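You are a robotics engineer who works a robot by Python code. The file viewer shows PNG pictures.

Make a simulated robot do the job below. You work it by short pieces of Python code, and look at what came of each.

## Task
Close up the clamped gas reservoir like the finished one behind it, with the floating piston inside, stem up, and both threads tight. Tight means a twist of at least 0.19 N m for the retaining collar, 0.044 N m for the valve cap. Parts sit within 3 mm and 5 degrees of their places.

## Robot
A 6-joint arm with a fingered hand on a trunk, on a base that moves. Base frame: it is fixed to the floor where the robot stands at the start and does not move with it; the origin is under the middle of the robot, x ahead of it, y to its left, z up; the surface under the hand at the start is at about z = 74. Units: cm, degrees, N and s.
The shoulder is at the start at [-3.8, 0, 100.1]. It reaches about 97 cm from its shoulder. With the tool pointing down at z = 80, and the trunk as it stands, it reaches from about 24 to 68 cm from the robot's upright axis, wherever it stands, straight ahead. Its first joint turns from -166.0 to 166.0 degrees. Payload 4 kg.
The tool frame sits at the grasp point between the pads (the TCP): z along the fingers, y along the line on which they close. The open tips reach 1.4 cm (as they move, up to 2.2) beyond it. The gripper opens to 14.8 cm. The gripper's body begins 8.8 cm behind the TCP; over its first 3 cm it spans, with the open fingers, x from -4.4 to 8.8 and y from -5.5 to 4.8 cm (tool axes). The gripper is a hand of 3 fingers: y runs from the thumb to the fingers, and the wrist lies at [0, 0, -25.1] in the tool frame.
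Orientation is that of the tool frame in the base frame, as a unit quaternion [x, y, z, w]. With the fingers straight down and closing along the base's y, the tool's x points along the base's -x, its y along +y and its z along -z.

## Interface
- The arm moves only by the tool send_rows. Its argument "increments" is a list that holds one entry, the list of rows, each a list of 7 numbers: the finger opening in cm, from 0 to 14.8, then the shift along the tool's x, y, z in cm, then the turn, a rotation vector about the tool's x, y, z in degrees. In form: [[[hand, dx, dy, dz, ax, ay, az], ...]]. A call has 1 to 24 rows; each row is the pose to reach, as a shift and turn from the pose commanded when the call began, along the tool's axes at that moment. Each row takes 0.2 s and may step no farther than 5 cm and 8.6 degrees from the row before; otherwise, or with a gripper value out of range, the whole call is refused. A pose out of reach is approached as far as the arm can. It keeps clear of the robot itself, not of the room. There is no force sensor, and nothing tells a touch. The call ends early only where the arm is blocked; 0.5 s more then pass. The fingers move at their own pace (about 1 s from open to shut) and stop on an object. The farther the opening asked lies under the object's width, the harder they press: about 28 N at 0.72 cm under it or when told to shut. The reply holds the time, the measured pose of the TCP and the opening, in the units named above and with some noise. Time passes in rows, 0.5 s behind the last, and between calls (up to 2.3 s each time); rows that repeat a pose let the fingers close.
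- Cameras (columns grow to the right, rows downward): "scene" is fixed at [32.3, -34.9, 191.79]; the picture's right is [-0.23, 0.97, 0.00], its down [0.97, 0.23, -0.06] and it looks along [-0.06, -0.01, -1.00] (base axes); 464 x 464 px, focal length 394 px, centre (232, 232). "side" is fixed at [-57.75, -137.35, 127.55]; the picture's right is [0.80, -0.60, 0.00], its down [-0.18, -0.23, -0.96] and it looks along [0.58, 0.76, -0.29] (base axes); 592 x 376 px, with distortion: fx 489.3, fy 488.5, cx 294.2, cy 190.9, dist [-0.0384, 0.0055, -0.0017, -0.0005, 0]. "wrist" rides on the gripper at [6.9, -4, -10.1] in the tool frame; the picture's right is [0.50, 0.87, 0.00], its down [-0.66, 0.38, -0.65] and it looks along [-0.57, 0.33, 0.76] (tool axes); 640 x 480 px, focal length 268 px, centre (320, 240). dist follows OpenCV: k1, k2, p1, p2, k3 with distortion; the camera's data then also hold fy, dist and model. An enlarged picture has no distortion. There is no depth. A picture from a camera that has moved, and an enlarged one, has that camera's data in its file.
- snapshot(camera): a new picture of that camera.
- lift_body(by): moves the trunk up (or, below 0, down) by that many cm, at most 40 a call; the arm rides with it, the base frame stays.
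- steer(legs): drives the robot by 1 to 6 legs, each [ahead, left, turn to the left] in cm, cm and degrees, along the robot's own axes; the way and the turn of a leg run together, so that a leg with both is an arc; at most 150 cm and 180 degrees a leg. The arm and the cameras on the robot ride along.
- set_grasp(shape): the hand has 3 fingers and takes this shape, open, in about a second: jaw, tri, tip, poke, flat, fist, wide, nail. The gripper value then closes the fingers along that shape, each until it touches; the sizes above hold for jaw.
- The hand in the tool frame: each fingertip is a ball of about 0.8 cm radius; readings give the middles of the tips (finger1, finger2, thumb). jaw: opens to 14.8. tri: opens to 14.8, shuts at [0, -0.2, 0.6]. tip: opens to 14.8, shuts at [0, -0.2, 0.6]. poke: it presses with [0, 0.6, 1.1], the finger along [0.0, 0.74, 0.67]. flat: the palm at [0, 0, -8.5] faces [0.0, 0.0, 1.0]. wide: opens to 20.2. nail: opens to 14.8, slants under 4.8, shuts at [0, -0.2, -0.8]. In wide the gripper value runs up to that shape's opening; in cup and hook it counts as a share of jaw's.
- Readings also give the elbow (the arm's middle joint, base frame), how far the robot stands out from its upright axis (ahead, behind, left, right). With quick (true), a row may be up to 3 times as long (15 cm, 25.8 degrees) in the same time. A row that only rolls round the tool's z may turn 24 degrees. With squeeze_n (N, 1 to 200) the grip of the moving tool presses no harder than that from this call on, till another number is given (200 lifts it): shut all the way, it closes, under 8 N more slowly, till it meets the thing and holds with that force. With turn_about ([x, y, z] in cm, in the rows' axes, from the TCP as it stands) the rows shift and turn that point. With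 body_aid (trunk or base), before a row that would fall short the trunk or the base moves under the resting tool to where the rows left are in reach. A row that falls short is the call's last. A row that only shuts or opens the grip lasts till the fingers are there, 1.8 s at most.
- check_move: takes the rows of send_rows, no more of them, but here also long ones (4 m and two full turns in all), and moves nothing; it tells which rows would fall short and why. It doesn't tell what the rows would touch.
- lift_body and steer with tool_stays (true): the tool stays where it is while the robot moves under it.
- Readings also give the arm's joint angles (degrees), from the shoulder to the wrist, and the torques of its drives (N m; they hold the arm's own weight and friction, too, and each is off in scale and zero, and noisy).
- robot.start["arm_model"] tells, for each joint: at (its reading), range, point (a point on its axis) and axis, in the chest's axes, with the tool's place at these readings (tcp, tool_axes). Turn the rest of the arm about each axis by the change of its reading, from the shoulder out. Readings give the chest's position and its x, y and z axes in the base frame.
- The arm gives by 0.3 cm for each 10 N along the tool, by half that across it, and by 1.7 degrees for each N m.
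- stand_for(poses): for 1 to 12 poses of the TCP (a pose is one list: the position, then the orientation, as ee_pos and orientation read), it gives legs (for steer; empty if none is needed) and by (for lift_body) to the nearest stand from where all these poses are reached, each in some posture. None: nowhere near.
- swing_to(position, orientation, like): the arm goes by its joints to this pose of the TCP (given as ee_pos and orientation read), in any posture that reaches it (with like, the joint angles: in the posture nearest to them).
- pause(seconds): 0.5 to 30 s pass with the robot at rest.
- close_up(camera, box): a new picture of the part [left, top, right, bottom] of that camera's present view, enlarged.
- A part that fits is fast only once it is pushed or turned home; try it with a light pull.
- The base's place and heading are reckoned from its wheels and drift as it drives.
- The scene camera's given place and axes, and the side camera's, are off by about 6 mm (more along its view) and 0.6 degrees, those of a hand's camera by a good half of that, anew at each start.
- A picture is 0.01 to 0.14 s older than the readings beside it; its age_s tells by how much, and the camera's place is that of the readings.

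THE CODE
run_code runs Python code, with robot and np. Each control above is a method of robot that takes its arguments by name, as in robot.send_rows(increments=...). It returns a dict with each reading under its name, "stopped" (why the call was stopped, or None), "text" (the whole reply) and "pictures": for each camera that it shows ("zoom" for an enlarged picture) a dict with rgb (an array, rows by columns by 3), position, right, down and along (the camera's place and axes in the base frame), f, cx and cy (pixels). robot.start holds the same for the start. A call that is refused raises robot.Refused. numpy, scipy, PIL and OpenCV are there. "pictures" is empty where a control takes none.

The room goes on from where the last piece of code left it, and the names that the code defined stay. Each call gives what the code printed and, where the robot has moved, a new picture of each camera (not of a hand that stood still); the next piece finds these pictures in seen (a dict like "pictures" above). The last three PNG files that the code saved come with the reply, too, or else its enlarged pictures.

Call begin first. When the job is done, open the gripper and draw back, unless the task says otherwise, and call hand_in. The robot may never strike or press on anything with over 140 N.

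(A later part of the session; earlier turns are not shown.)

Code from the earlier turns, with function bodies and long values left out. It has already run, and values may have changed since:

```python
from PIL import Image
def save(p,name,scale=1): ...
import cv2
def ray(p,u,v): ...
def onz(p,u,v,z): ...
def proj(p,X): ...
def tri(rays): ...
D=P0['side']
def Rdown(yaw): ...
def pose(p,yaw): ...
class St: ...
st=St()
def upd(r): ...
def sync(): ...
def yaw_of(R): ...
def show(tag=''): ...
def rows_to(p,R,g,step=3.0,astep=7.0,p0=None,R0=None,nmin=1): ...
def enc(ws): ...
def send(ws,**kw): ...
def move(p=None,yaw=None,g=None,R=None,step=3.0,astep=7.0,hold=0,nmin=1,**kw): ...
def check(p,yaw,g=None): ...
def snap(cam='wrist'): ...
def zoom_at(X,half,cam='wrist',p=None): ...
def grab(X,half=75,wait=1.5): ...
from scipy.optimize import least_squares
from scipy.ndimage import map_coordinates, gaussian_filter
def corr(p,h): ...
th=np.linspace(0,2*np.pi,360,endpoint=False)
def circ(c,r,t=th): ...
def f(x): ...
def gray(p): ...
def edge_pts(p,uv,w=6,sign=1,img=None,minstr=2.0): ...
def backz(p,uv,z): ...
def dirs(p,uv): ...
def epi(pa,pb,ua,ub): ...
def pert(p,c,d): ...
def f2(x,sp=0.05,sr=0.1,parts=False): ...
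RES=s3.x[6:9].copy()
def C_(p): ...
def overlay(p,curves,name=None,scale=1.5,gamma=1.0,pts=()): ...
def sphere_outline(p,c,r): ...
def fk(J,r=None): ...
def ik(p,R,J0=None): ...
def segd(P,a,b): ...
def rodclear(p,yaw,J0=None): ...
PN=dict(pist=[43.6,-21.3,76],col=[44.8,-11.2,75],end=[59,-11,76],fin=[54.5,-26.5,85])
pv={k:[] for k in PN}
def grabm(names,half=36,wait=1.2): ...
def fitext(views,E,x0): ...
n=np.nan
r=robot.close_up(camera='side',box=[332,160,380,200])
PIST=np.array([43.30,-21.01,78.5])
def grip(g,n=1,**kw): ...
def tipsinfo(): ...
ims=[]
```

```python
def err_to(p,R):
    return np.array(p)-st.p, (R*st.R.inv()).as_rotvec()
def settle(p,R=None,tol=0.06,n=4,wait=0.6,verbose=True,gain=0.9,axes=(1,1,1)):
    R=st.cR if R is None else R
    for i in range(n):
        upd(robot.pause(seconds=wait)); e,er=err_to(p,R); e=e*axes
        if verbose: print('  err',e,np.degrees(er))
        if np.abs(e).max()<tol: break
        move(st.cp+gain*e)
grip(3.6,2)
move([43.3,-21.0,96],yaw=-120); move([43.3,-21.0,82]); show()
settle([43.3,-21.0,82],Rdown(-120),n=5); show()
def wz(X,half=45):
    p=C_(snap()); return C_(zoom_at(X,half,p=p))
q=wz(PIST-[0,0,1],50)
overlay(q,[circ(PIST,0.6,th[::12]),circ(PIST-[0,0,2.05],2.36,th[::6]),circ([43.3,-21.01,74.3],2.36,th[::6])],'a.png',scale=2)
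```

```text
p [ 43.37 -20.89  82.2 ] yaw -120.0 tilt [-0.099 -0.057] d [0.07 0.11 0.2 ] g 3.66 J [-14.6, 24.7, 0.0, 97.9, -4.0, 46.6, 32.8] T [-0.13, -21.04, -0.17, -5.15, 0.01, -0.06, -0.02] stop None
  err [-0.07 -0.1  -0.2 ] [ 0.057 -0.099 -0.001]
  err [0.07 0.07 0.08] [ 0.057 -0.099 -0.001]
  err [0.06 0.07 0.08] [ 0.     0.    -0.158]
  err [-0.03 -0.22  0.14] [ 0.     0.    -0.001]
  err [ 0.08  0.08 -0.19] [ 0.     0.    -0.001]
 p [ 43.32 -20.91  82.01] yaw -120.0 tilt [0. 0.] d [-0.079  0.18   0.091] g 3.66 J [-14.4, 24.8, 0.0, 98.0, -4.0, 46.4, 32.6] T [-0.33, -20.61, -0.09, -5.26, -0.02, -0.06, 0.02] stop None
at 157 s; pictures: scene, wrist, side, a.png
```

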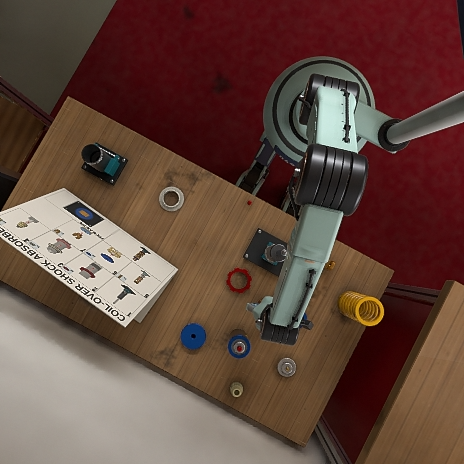

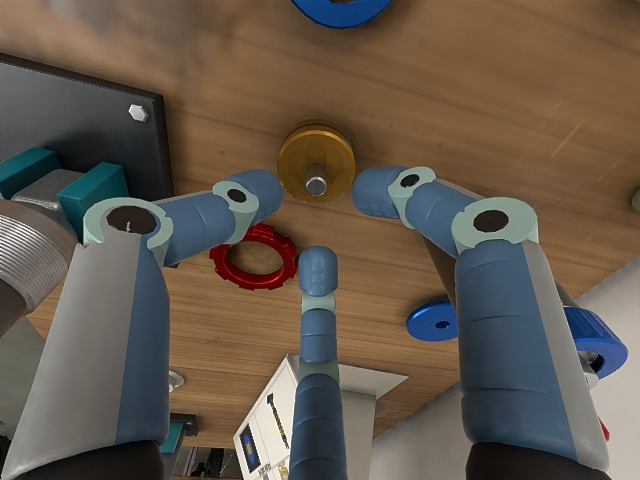

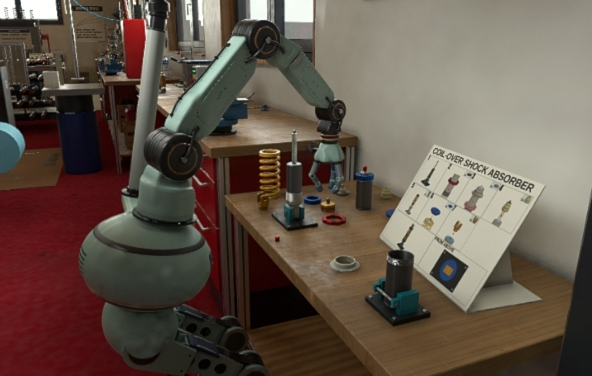

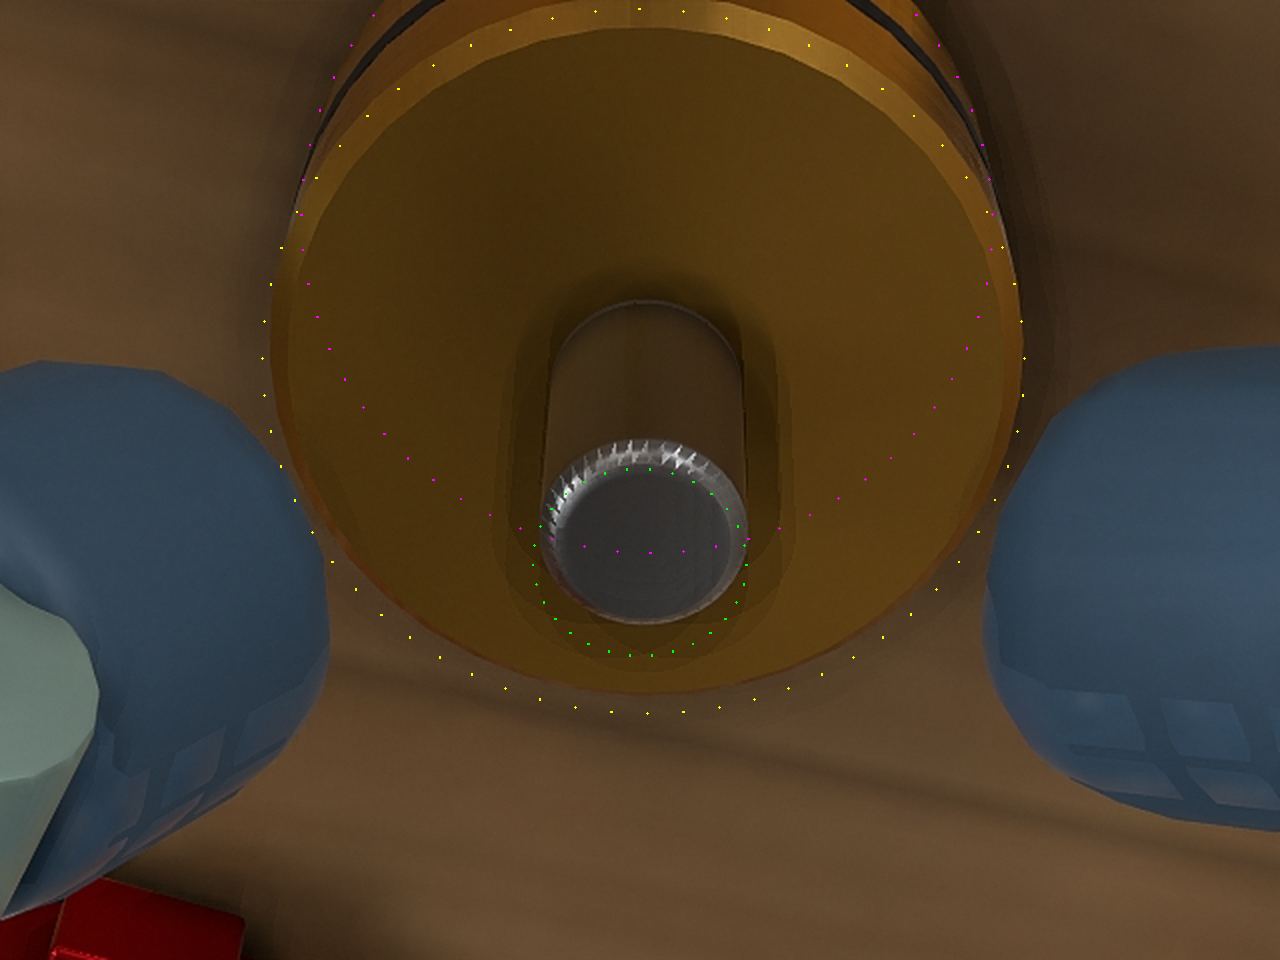

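```python
box=[270,115,370,190]
def zb(box,cam='wrist'): return robot.close_up(camera=cam,box=box)['pictures']['zoom']
ref=zb([270,125,370,200]); tpl=cv2.cvtColor(ref['rgb'],cv2.COLOR_RGB2GRAY)[310:460,230:360]
def loc():
    z=zb([270,125,370,200]); m=cv2.matchTemplate(cv2.cvtColor(z['rgb'],cv2.COLOR_RGB2GRAY)[200:,:],tpl[:130],cv2.TM_CCOEFF_NORMED); _,v,_,l=cv2.minMaxLoc(m)
    uv=np.array([l[0]-230,l[1]+200-310]); pr=proj(C_(z),PIST)-proj(C_(ref),PIST)
    return (uv*15.5/z['f']).round(3),(pr*15.5/z['f']).round(3),round(v,2)
c0=st.cp.copy()
for d in [0,0,0,0,0.05,0.1,0.15,0.2,0.25,0.2,0.15,0.1,0.05,0]:
    move(c0+[d,0,0]); upd(robot.pause(seconds=0.6)); print(d,st.p-c0,*loc())
```

```text
0 [-0.089  0.16   0.101] [ 0.009 -0.018] [ 0.005 -0.021] 0.99
0 [-0.089  0.16   0.101] [ 0.009 -0.018] [ 0.016 -0.022] 0.98
0 [-0.089  0.16   0.101] [ 0.009 -0.018] [ 0.005 -0.021] 0.99
0 [-0.089  0.16   0.101] [ 0.009 -0.018] [ 0.005 -0.021] 0.98
0.05 [-0.089  0.16   0.101] [ 0.009 -0.018] [ 0.004 -0.022] 0.98
0.1 [0.141 0.04  0.071] [-0.127 -0.091] [-0.071 -0.29 ] 0.98
0.15 [0.141 0.04  0.071] [-0.127 -0.091] [-0.071 -0.29 ] 0.98
0.2 [0.151 0.04  0.071] [-0.127 -0.091] [-0.072 -0.29 ] 0.99
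0.25 [0.201 0.16  0.031] [-0.226 -0.063] [-0.261 -0.214] 0.97
0.2 [0.201 0.16  0.031] [-0.226 -0.072] [-0.261 -0.213] 0.96
0.15 [ 0.181  0.06  -0.019] [-0.127 -0.091] [-0.038 -0.112] 0.97
0.1 [ 0.151  0.01  -0.029] [-0.127 -0.036] [-0.023 -0.115] 0.96
0.05 [ 0.151  0.01  -0.029] [-0.136 -0.036] [-0.023 -0.117] 0.96
0 [0.031 0.13  0.061] [-0.027 -0.063] [-0.102 -0.135] 0.97
at 170 s; pictures: scene, wrist, side, 260_zoom.png, 263_zoom.png, 266_zoom.png
```

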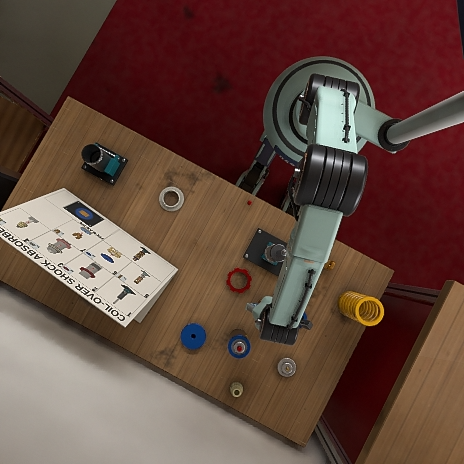

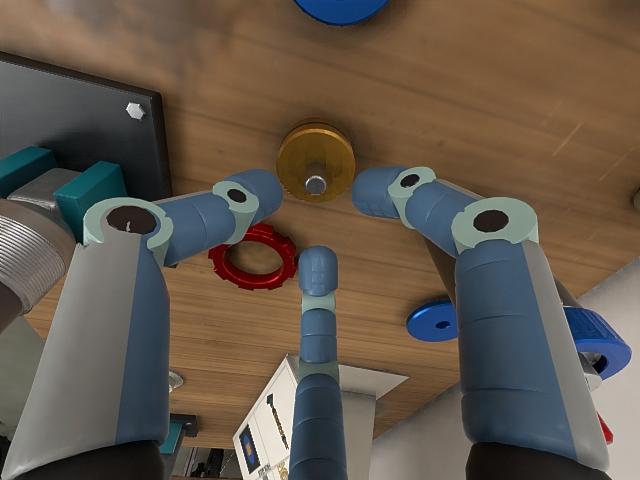

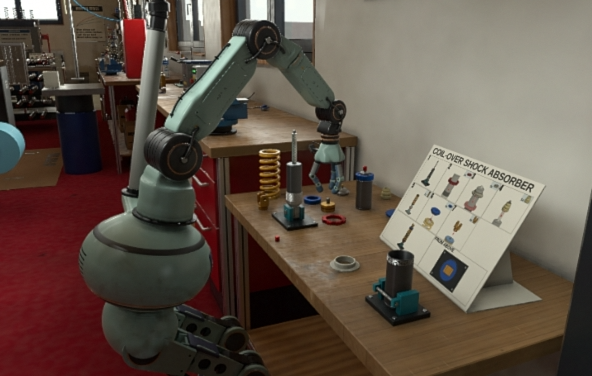

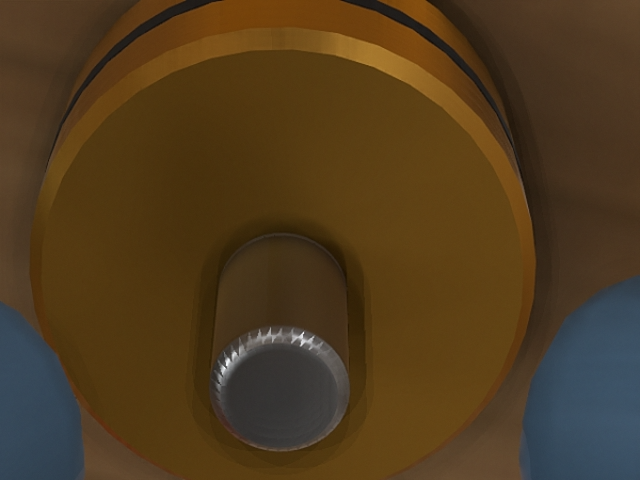

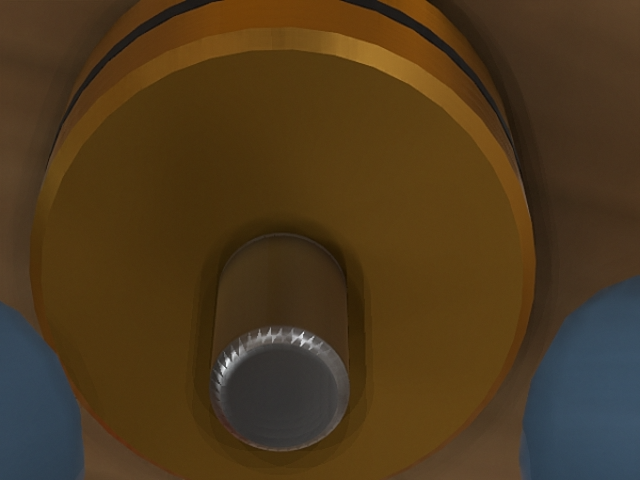

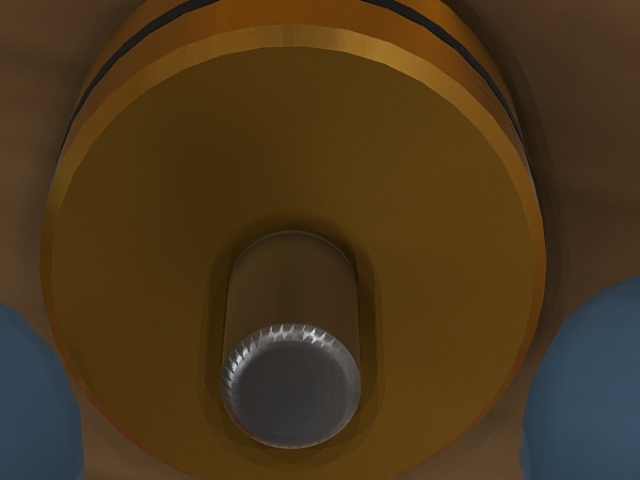

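```python
move([43.3,-21.08,80],g=3.0); move([43.3,-21.08,78.3],step=0.6); upd(robot.pause(seconds=0.6)); show()
q=wz(PIST-[0,0,1],70); a=overlay(q,[circ(PIST,0.6,th[::12]),circ(PIST-[0,0,2.05],2.36,th[::6])],scale=1.4)
grip(0,1,squeeze_n=7); grip(0,4); show(); tipsinfo()
q=wz(PIST-[0,0,1],70); b=overlay(q,[circ(PIST,0.6,th[::12]),circ(PIST-[0,0,2.05],2.36,th[::6])],scale=1.4)
Image.fromarray(np.hstack([a,b])).save('a.png')
z=zoom_at(PIST,20,cam='side'); save(z,'b.png',1.5)
```

```text
p [ 43.16 -21.09  78.17] yaw -120.0 tilt [0. 0.] d [-0.14 -0.01 -0.13] g 2.97 J [-14.1, 28.1, 0.0, 99.4, -4.3, 41.6, 32.7] T [-0.33, -21.27, -0.15, -4.95, 0.02, 0.05, 0.04] stop None
 p [ 43.16 -21.09  78.15] yaw -120.0 tilt [0. 0.] d [-0.14 -0.01 -0.15] g 0.66 J [-14.1, 28.2, 0.0, 99.4, -4.3, 41.6, 32.7] T [-0.31, -21.62, -0.28, -5.07, 0.01, 0.01, 0.04] stop None
jaw cmd 0 w 0.66 [[1.03, 0.77, 0.57], [-1.16, 0.63, 0.59], [-0.04, -1.14, 0.55]] r [1.29 1.32 1.14]
at 175 s; pictures: scene, wrist, side, a.png, b.png
```

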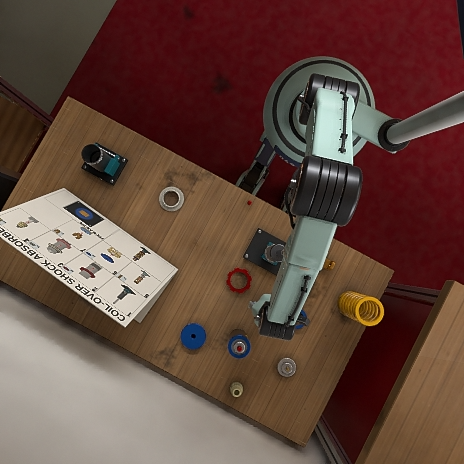

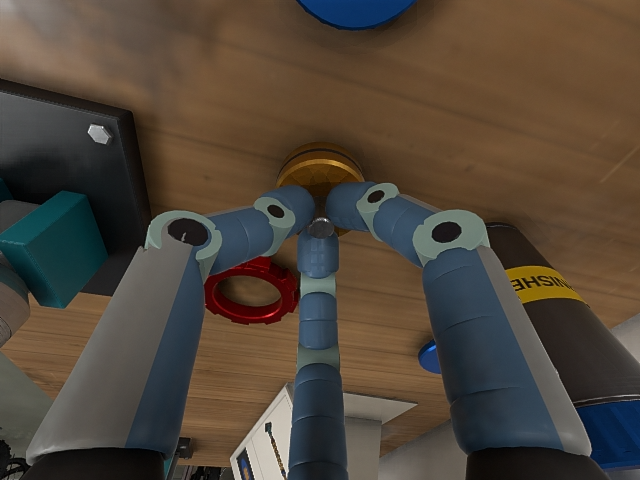

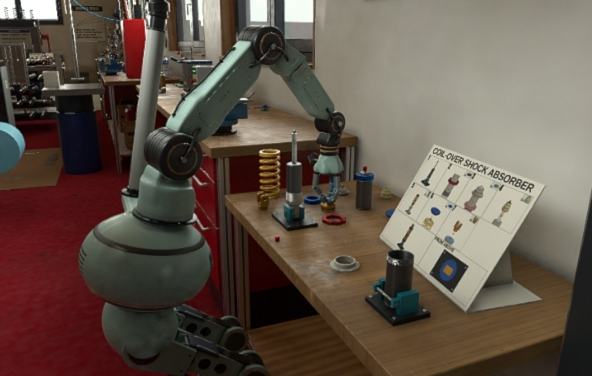

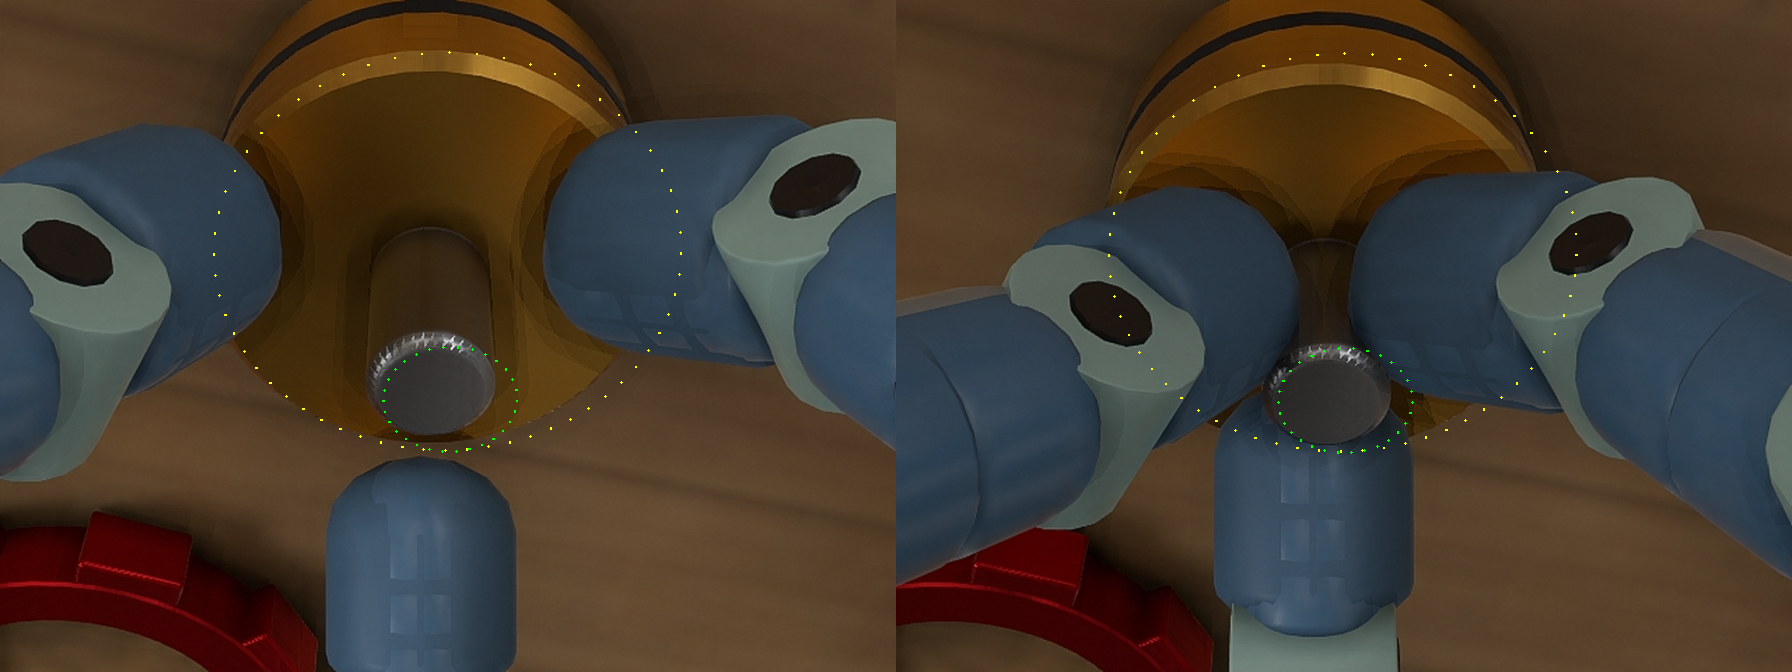

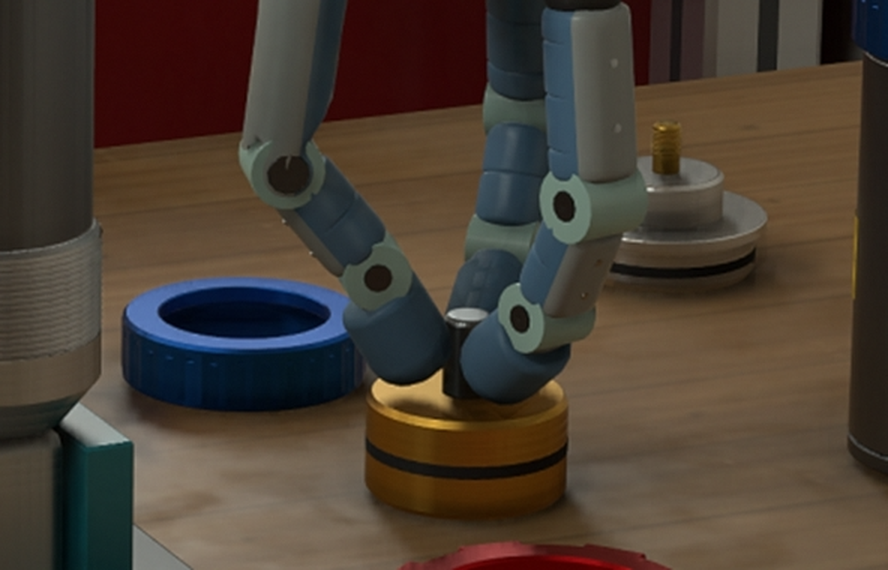

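```python
grip(0,3,squeeze_n=12); tipsinfo()
GP_PIST=st.cp.copy()
move(st.cp+[0,0,2],step=0.5); move(st.cp+[0,0,4],step=1.5); upd(robot.pause(seconds=0.6)); show(); tipsinfo()
def T(v): return st.p+st.R.apply(v)
def tcirc(x,y,z,r,t=th[::6]): return st.p+st.R.apply(circ([x,y,z],r,t))
q=wz(T([0,0,2]),55); overlay(q,[tcirc(0,0,-0.15,0.6,th[::12]),tcirc(0,0,1.9,2.36),tcirc(0,0,4.0,2.36)],'a.png',scale=2)
z=zoom_at(st.p-[0,0,1],16,cam='side'); save(z,'b.png',1.5)
```

```text
jaw cmd 0 w 0.69 [[1.12, 0.69, 0.61], [-1.0, 0.63, 0.58], [0.0, -0.96, 0.57]] r [1.32 1.18 0.96]
 p [ 43.43 -21.04  84.29] yaw -119.8 tilt [0. 0.] d [ 0.13  0.04 -0.01] g 0.7 J [-14.4, 22.8, 0.0, 97.2, -3.8, 49.2, 32.3] T [-0.25, -20.6, -0.18, -5.7, 0.01, -0.01, 0.03] stop None
jaw cmd 0 w 0.7 [[1.12, 0.69, 0.61], [-0.9, 0.55, 0.51], [0.0, -0.96, 0.57]] r [1.32 1.05 0.96]
at 178 s; pictures: scene, wrist, side, a.png, b.png
```

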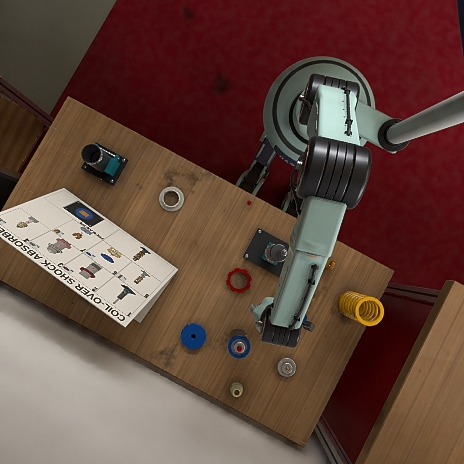

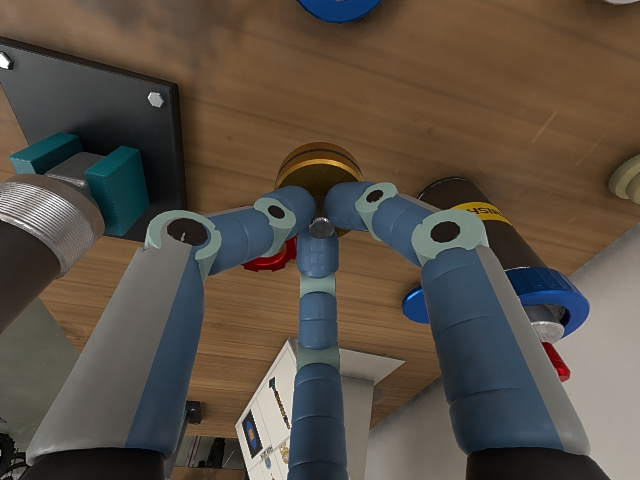

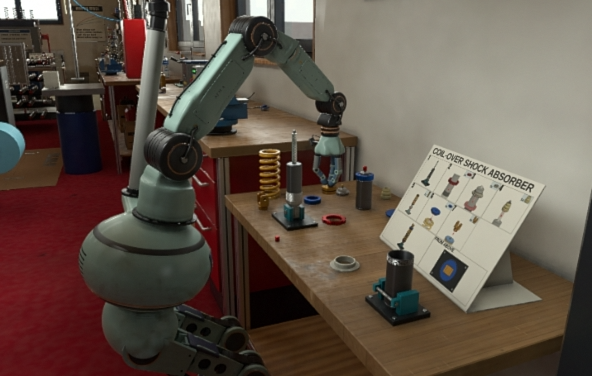

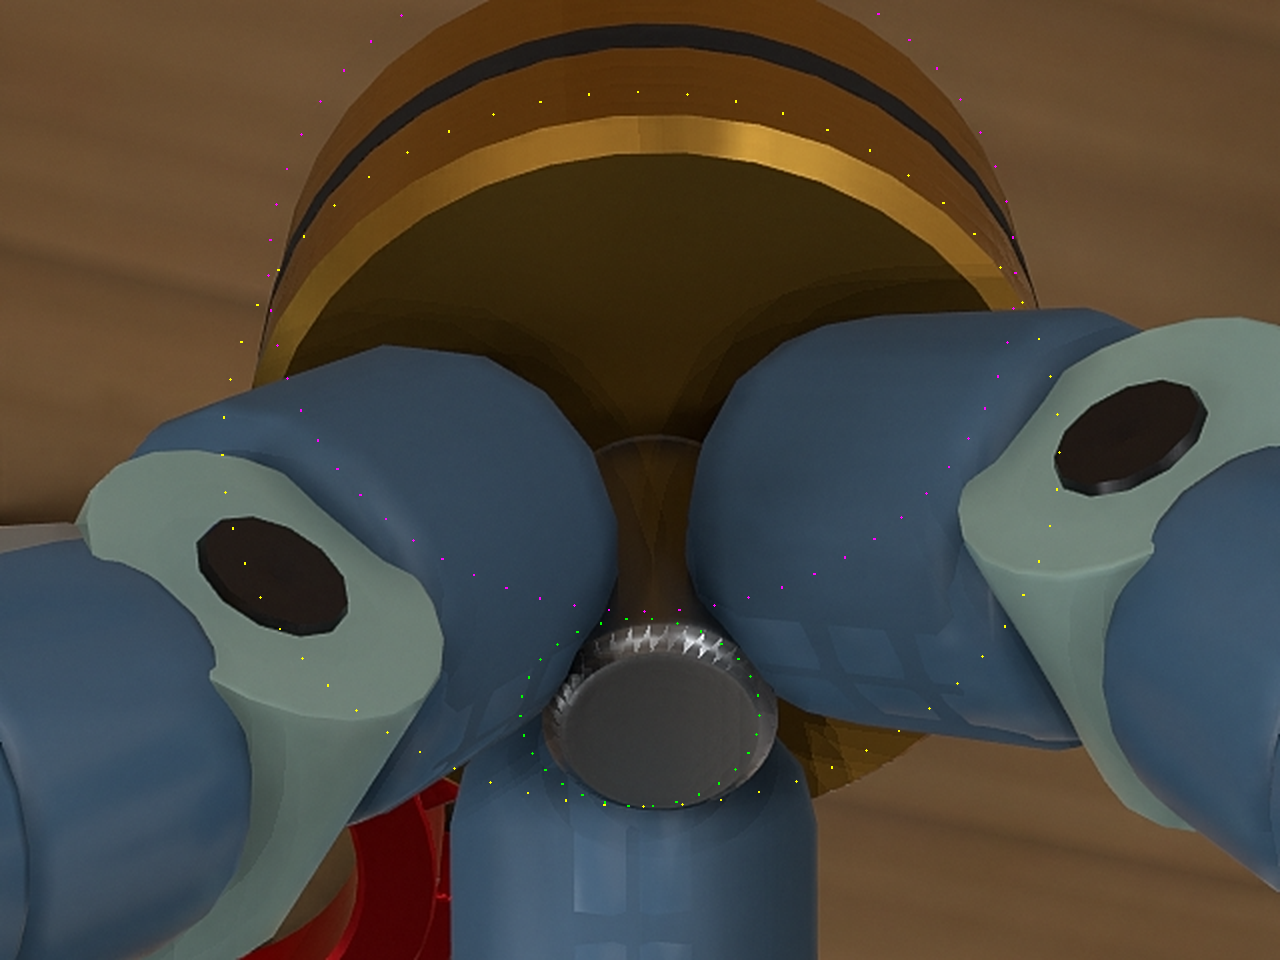

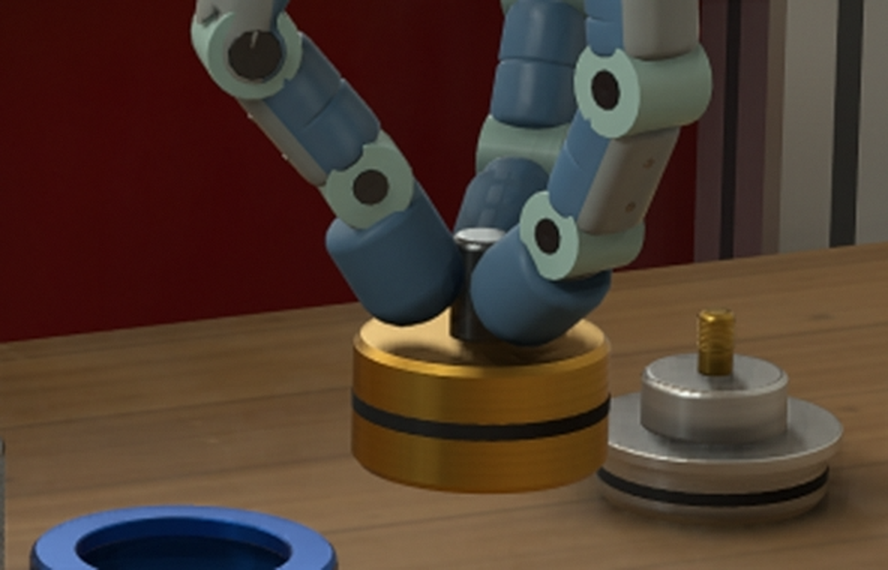

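```python
OFF_R=np.array([0.09,-0.02,-0.02])
move([44,-20,111],step=2.5); move([30,-50,111],yaw=-100,step=2.5); move([13.5,-77.5,108],yaw=-80,step=2.5); move([13.5,-77.5,94],step=2); move([13.5,-77.5,91.7],step=0.8); upd(robot.pause(seconds=1)); show(); tipsinfo()
q=wz(RES+[0,0,1.5],70); overlay(q,[circ(RES,2.452,th[::4]),tcirc(0,0,1.9,2.36),tcirc(0,0,4.0,2.36)],'a.png',scale=2)
def sidez(X,half=16):
    z=zoom_at(X,half,cam='side',p=D); return z
SIDE_RES=np.array([14.09,-78.24,86.37])
z=sidez(SIDE_RES+[0,0,1.5],31); save(z,'b.png',2.5)
```

```text
p [ 13.7  -77.55  91.62] yaw -80.0 tilt [ 0.249 -0.06 ] d [ 0.2  -0.05 -0.08] g 0.72 J [57.1, 35.4, 0.0, 69.1, 10.2, 69.6, -84.3] T [3.94, -23.61, -0.24, -6.69, -0.04, 0.03, 0.04] stop None
jaw cmd 0 w 0.72 [[1.02, 0.6, 0.54], [-1.03, 0.61, 0.47], [-0.03, -1.05, 0.5]] r [1.18 1.2  1.05]
at 191 s; pictures: scene, wrist, side, a.png, b.png
```

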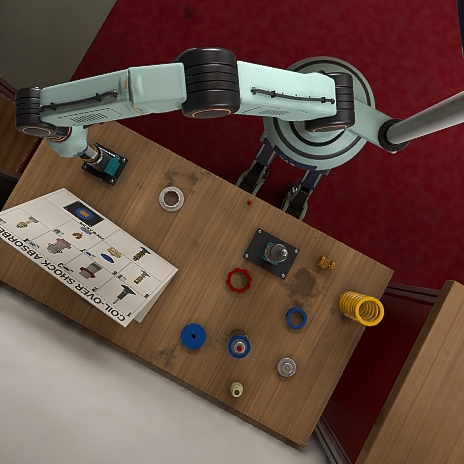

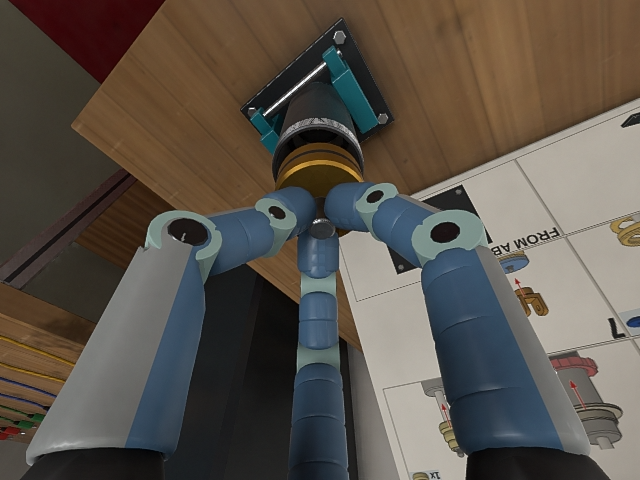

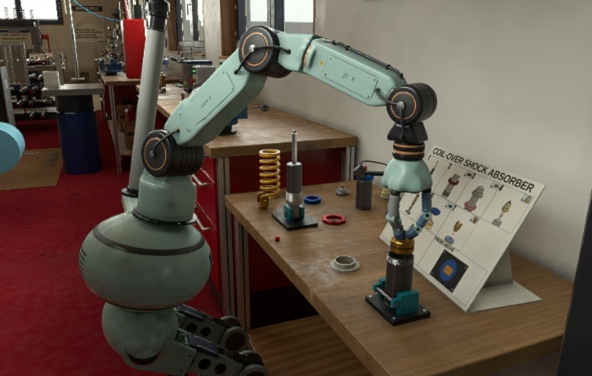

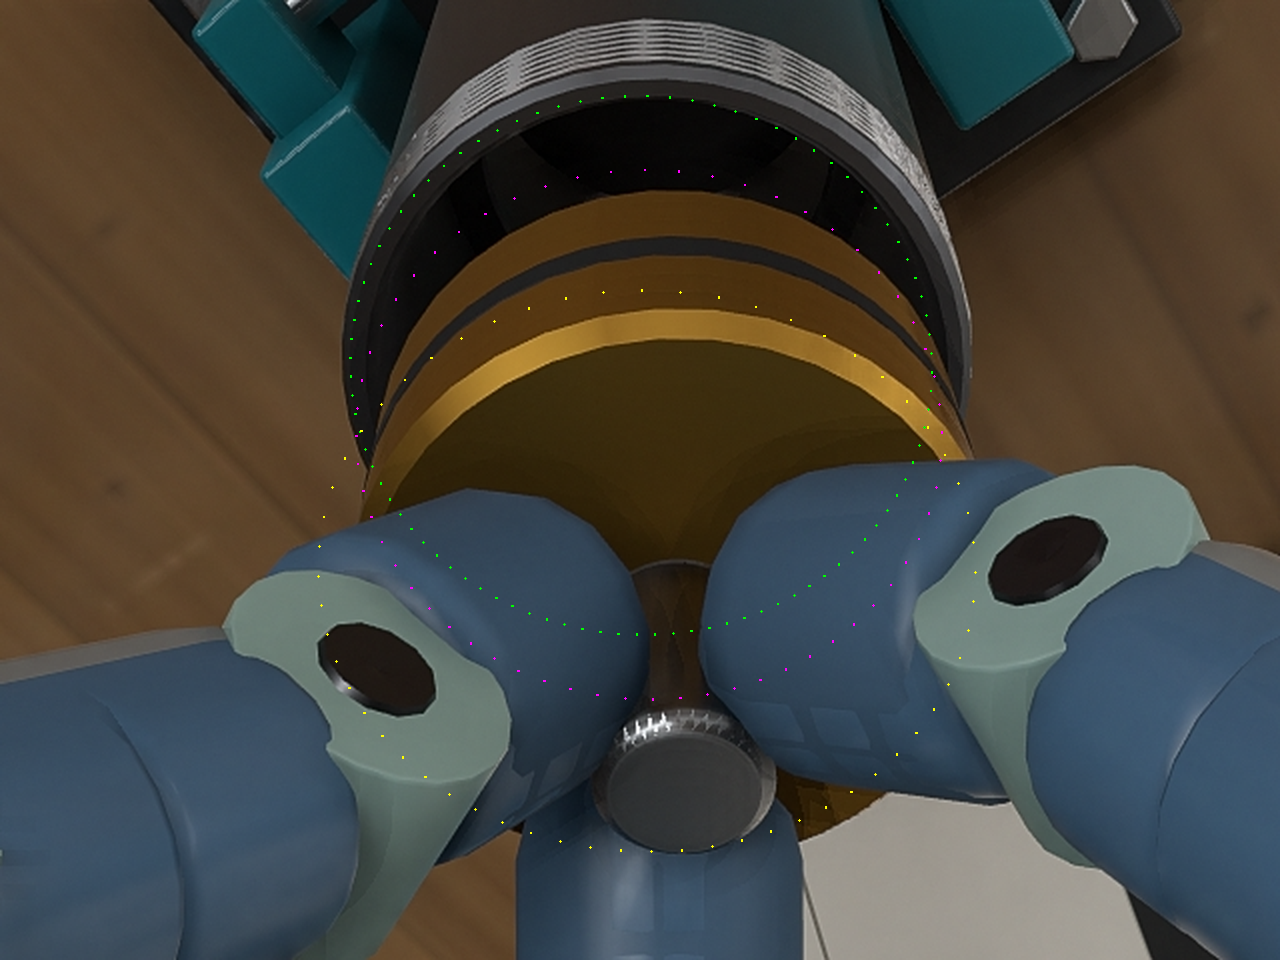

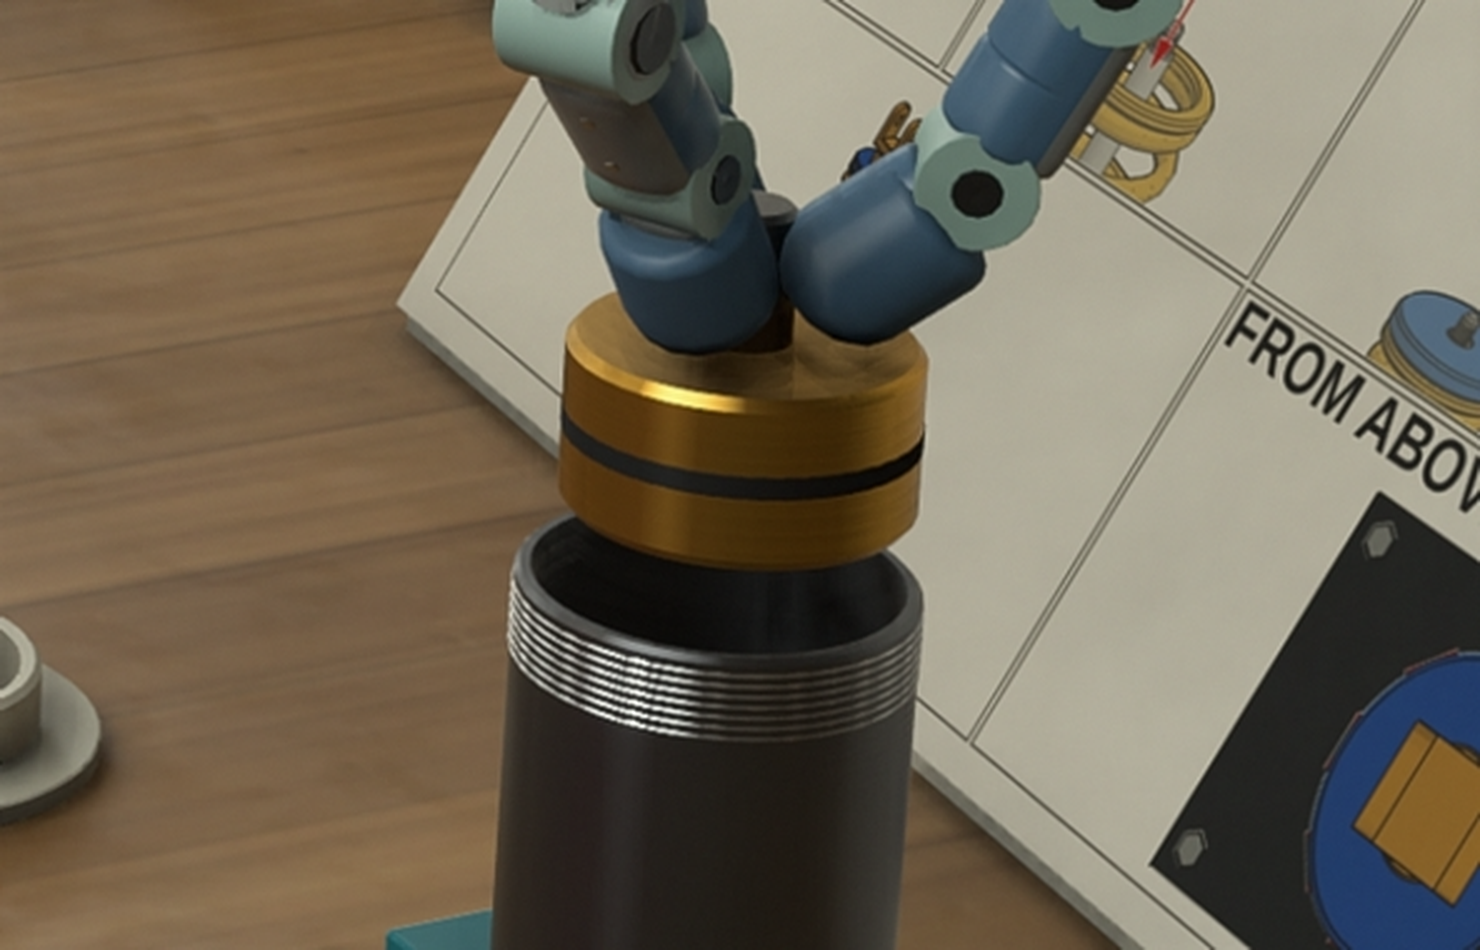

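```python
def fitcirc(q,c0,r,w=8,sign=1,arc=None,free='xy',img=None,minstr=1.5,it=3):
    # arc: (centre bearing, half width) in degrees, in base frame
    x=np.r_[c0,r].astype(float); t=th if arc is None else np.radians(arc[0]+np.linspace(-arc[1],arc[1],90))
    idx=['xyzr'.index(k) for k in free]
    for i in range(it):
        uvall=proj(q,circ(x[:3],x[3])); cen=uvall.mean(0)
        uv=proj(q,circ(x[:3],x[3],t)); uv2=proj(q,circ(x[:3],x[3],t+0.01)); tt=uv2-uv; nn=np.stack([tt[:,1],-tt[:,0]],1); nn/=np.linalg.norm(nn,axis=1)[:,None]; nn*=np.sign(((uv-cen)*nn).sum(1))[:,None]
        g=gaussian_filter(gray(q) if img is None else img,0.8); ww=w if i==0 else max(2.5,w/(2*i)); s=np.arange(-ww,ww+.01,0.25); P=[]
        for a,b in zip(uv,nn):
            pts=a+s[:,None]*b
            if pts.min()<1 or pts[:,0].max()>g.shape[1]-2 or pts[:,1].max()>g.shape[0]-2: continue
            d=gaussian_filter(np.gradient(map_coordinates(g,[pts[:,1]-0.5,pts[:,0]-0.5],order=1),0.25),1.5); d=np.abs(d) if sign==0 else d*sign; j=np.argmax(d)
            if d[j]>minstr and 0<j<len(s)-1: P.append(pts[j])
        P=np.array(P)
        def g_(y):
            z=x.copy(); z[idx]=y; return (np.linalg.norm(backz(q,P,z[2])[:,:2]-z[:2],axis=1)-z[3])/0.01
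        s_=least_squares(g_,x[idx],loss='cauchy'); x[idx]=s_.x
    return x,P,round(float(np.median(np.abs(s_.fun)))*0.01,4)
def camb(): 
    v=C_(snap())['position']-st.p; return np.degrees(np.arctan2(v[1],v[0]))
def meas_pist(name='a.png'):
    q=wz(RES+[0,0,1.2],62); b=camb()
    rim,P1,e1=fitcirc(q,RES,2.452,w=8,arc=(b,65))
    c0=T([-0.05,0.12,1.85]); top,P2,e2=fitcirc(q,c0-[0,0,0.0],2.335,w=7,sign=-1,arc=(b,50),free='xyz')
    top2,P2,e3=fitcirc(q,np.r_[top[:2],st.p[2]-1.85],2.335,w=7,sign=-1,arc=(b,50),free='xy')
    print('rim',rim,e1,len(P1),'pist',top,e2,top2,e3,len(P2),'offset',top2[:2]-rim[:2],'tool',st.R.inv().apply(top[:3]-st.p),st.R.inv().apply(top2[:3]-st.p))
    overlay(q,[circ(rim[:3],rim[3],th[::4]),circ(top2[:3],top2[3],th[::4])],name,scale=2,pts=np.r_[P1,P2]); return top2[:2]-rim[:2]
o=meas_pist()
```

```text
rim [ 13.572 -77.478  86.619   2.452] 0.0076 54 pist [ 13.924 -77.466  89.772   2.335] 0.0027 [ 13.924 -77.467  89.77    2.335] 0.0029 90 offset [0.352 0.011] tool [0.047 0.227 1.848] [0.046 0.228 1.851]
at 191 s; pictures: a.png
```

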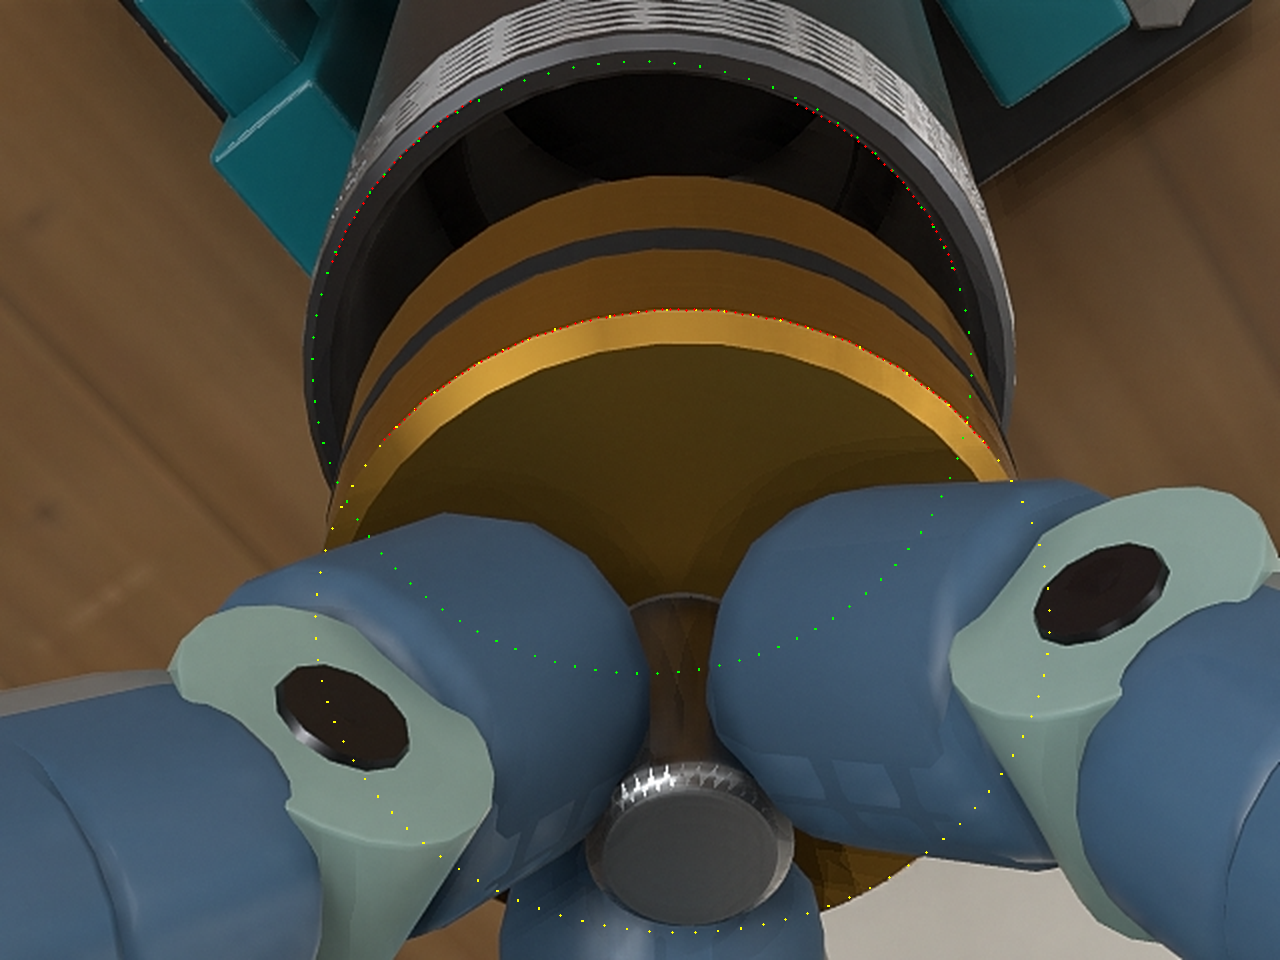

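```python
move(st.cp+[-0.35,-0.01,-0.7],step=0.4); upd(robot.pause(seconds=1)); show()
o=meas_pist()
z=sidez(SIDE_RES+[0,0,1.5],31); save(z,'b.png',2.5)
```

```text
p [ 13.25 -77.4   90.98] yaw -80.0 tilt [ 0.249 -0.06 ] d [ 0.1   0.11 -0.02] g 0.72 J [57.3, 35.3, 0.0, 70.2, 10.3, 68.6, -84.8] T [3.95, -23.51, -0.26, -6.62, -0.03, 0.02, 0.03] stop None
rim [ 13.495 -77.493  86.619   2.452] 0.0071 70 pist [ 13.327 -77.49   89.049   2.335] 0.0028 [ 13.305 -77.464  89.13    2.335] 0.0029 90 offset [-0.19   0.029] tool [-0.099  0.053  1.932] [-0.07   0.035  1.85 ]
at 193 s; pictures: scene, wrist, side, a.png, b.png
```

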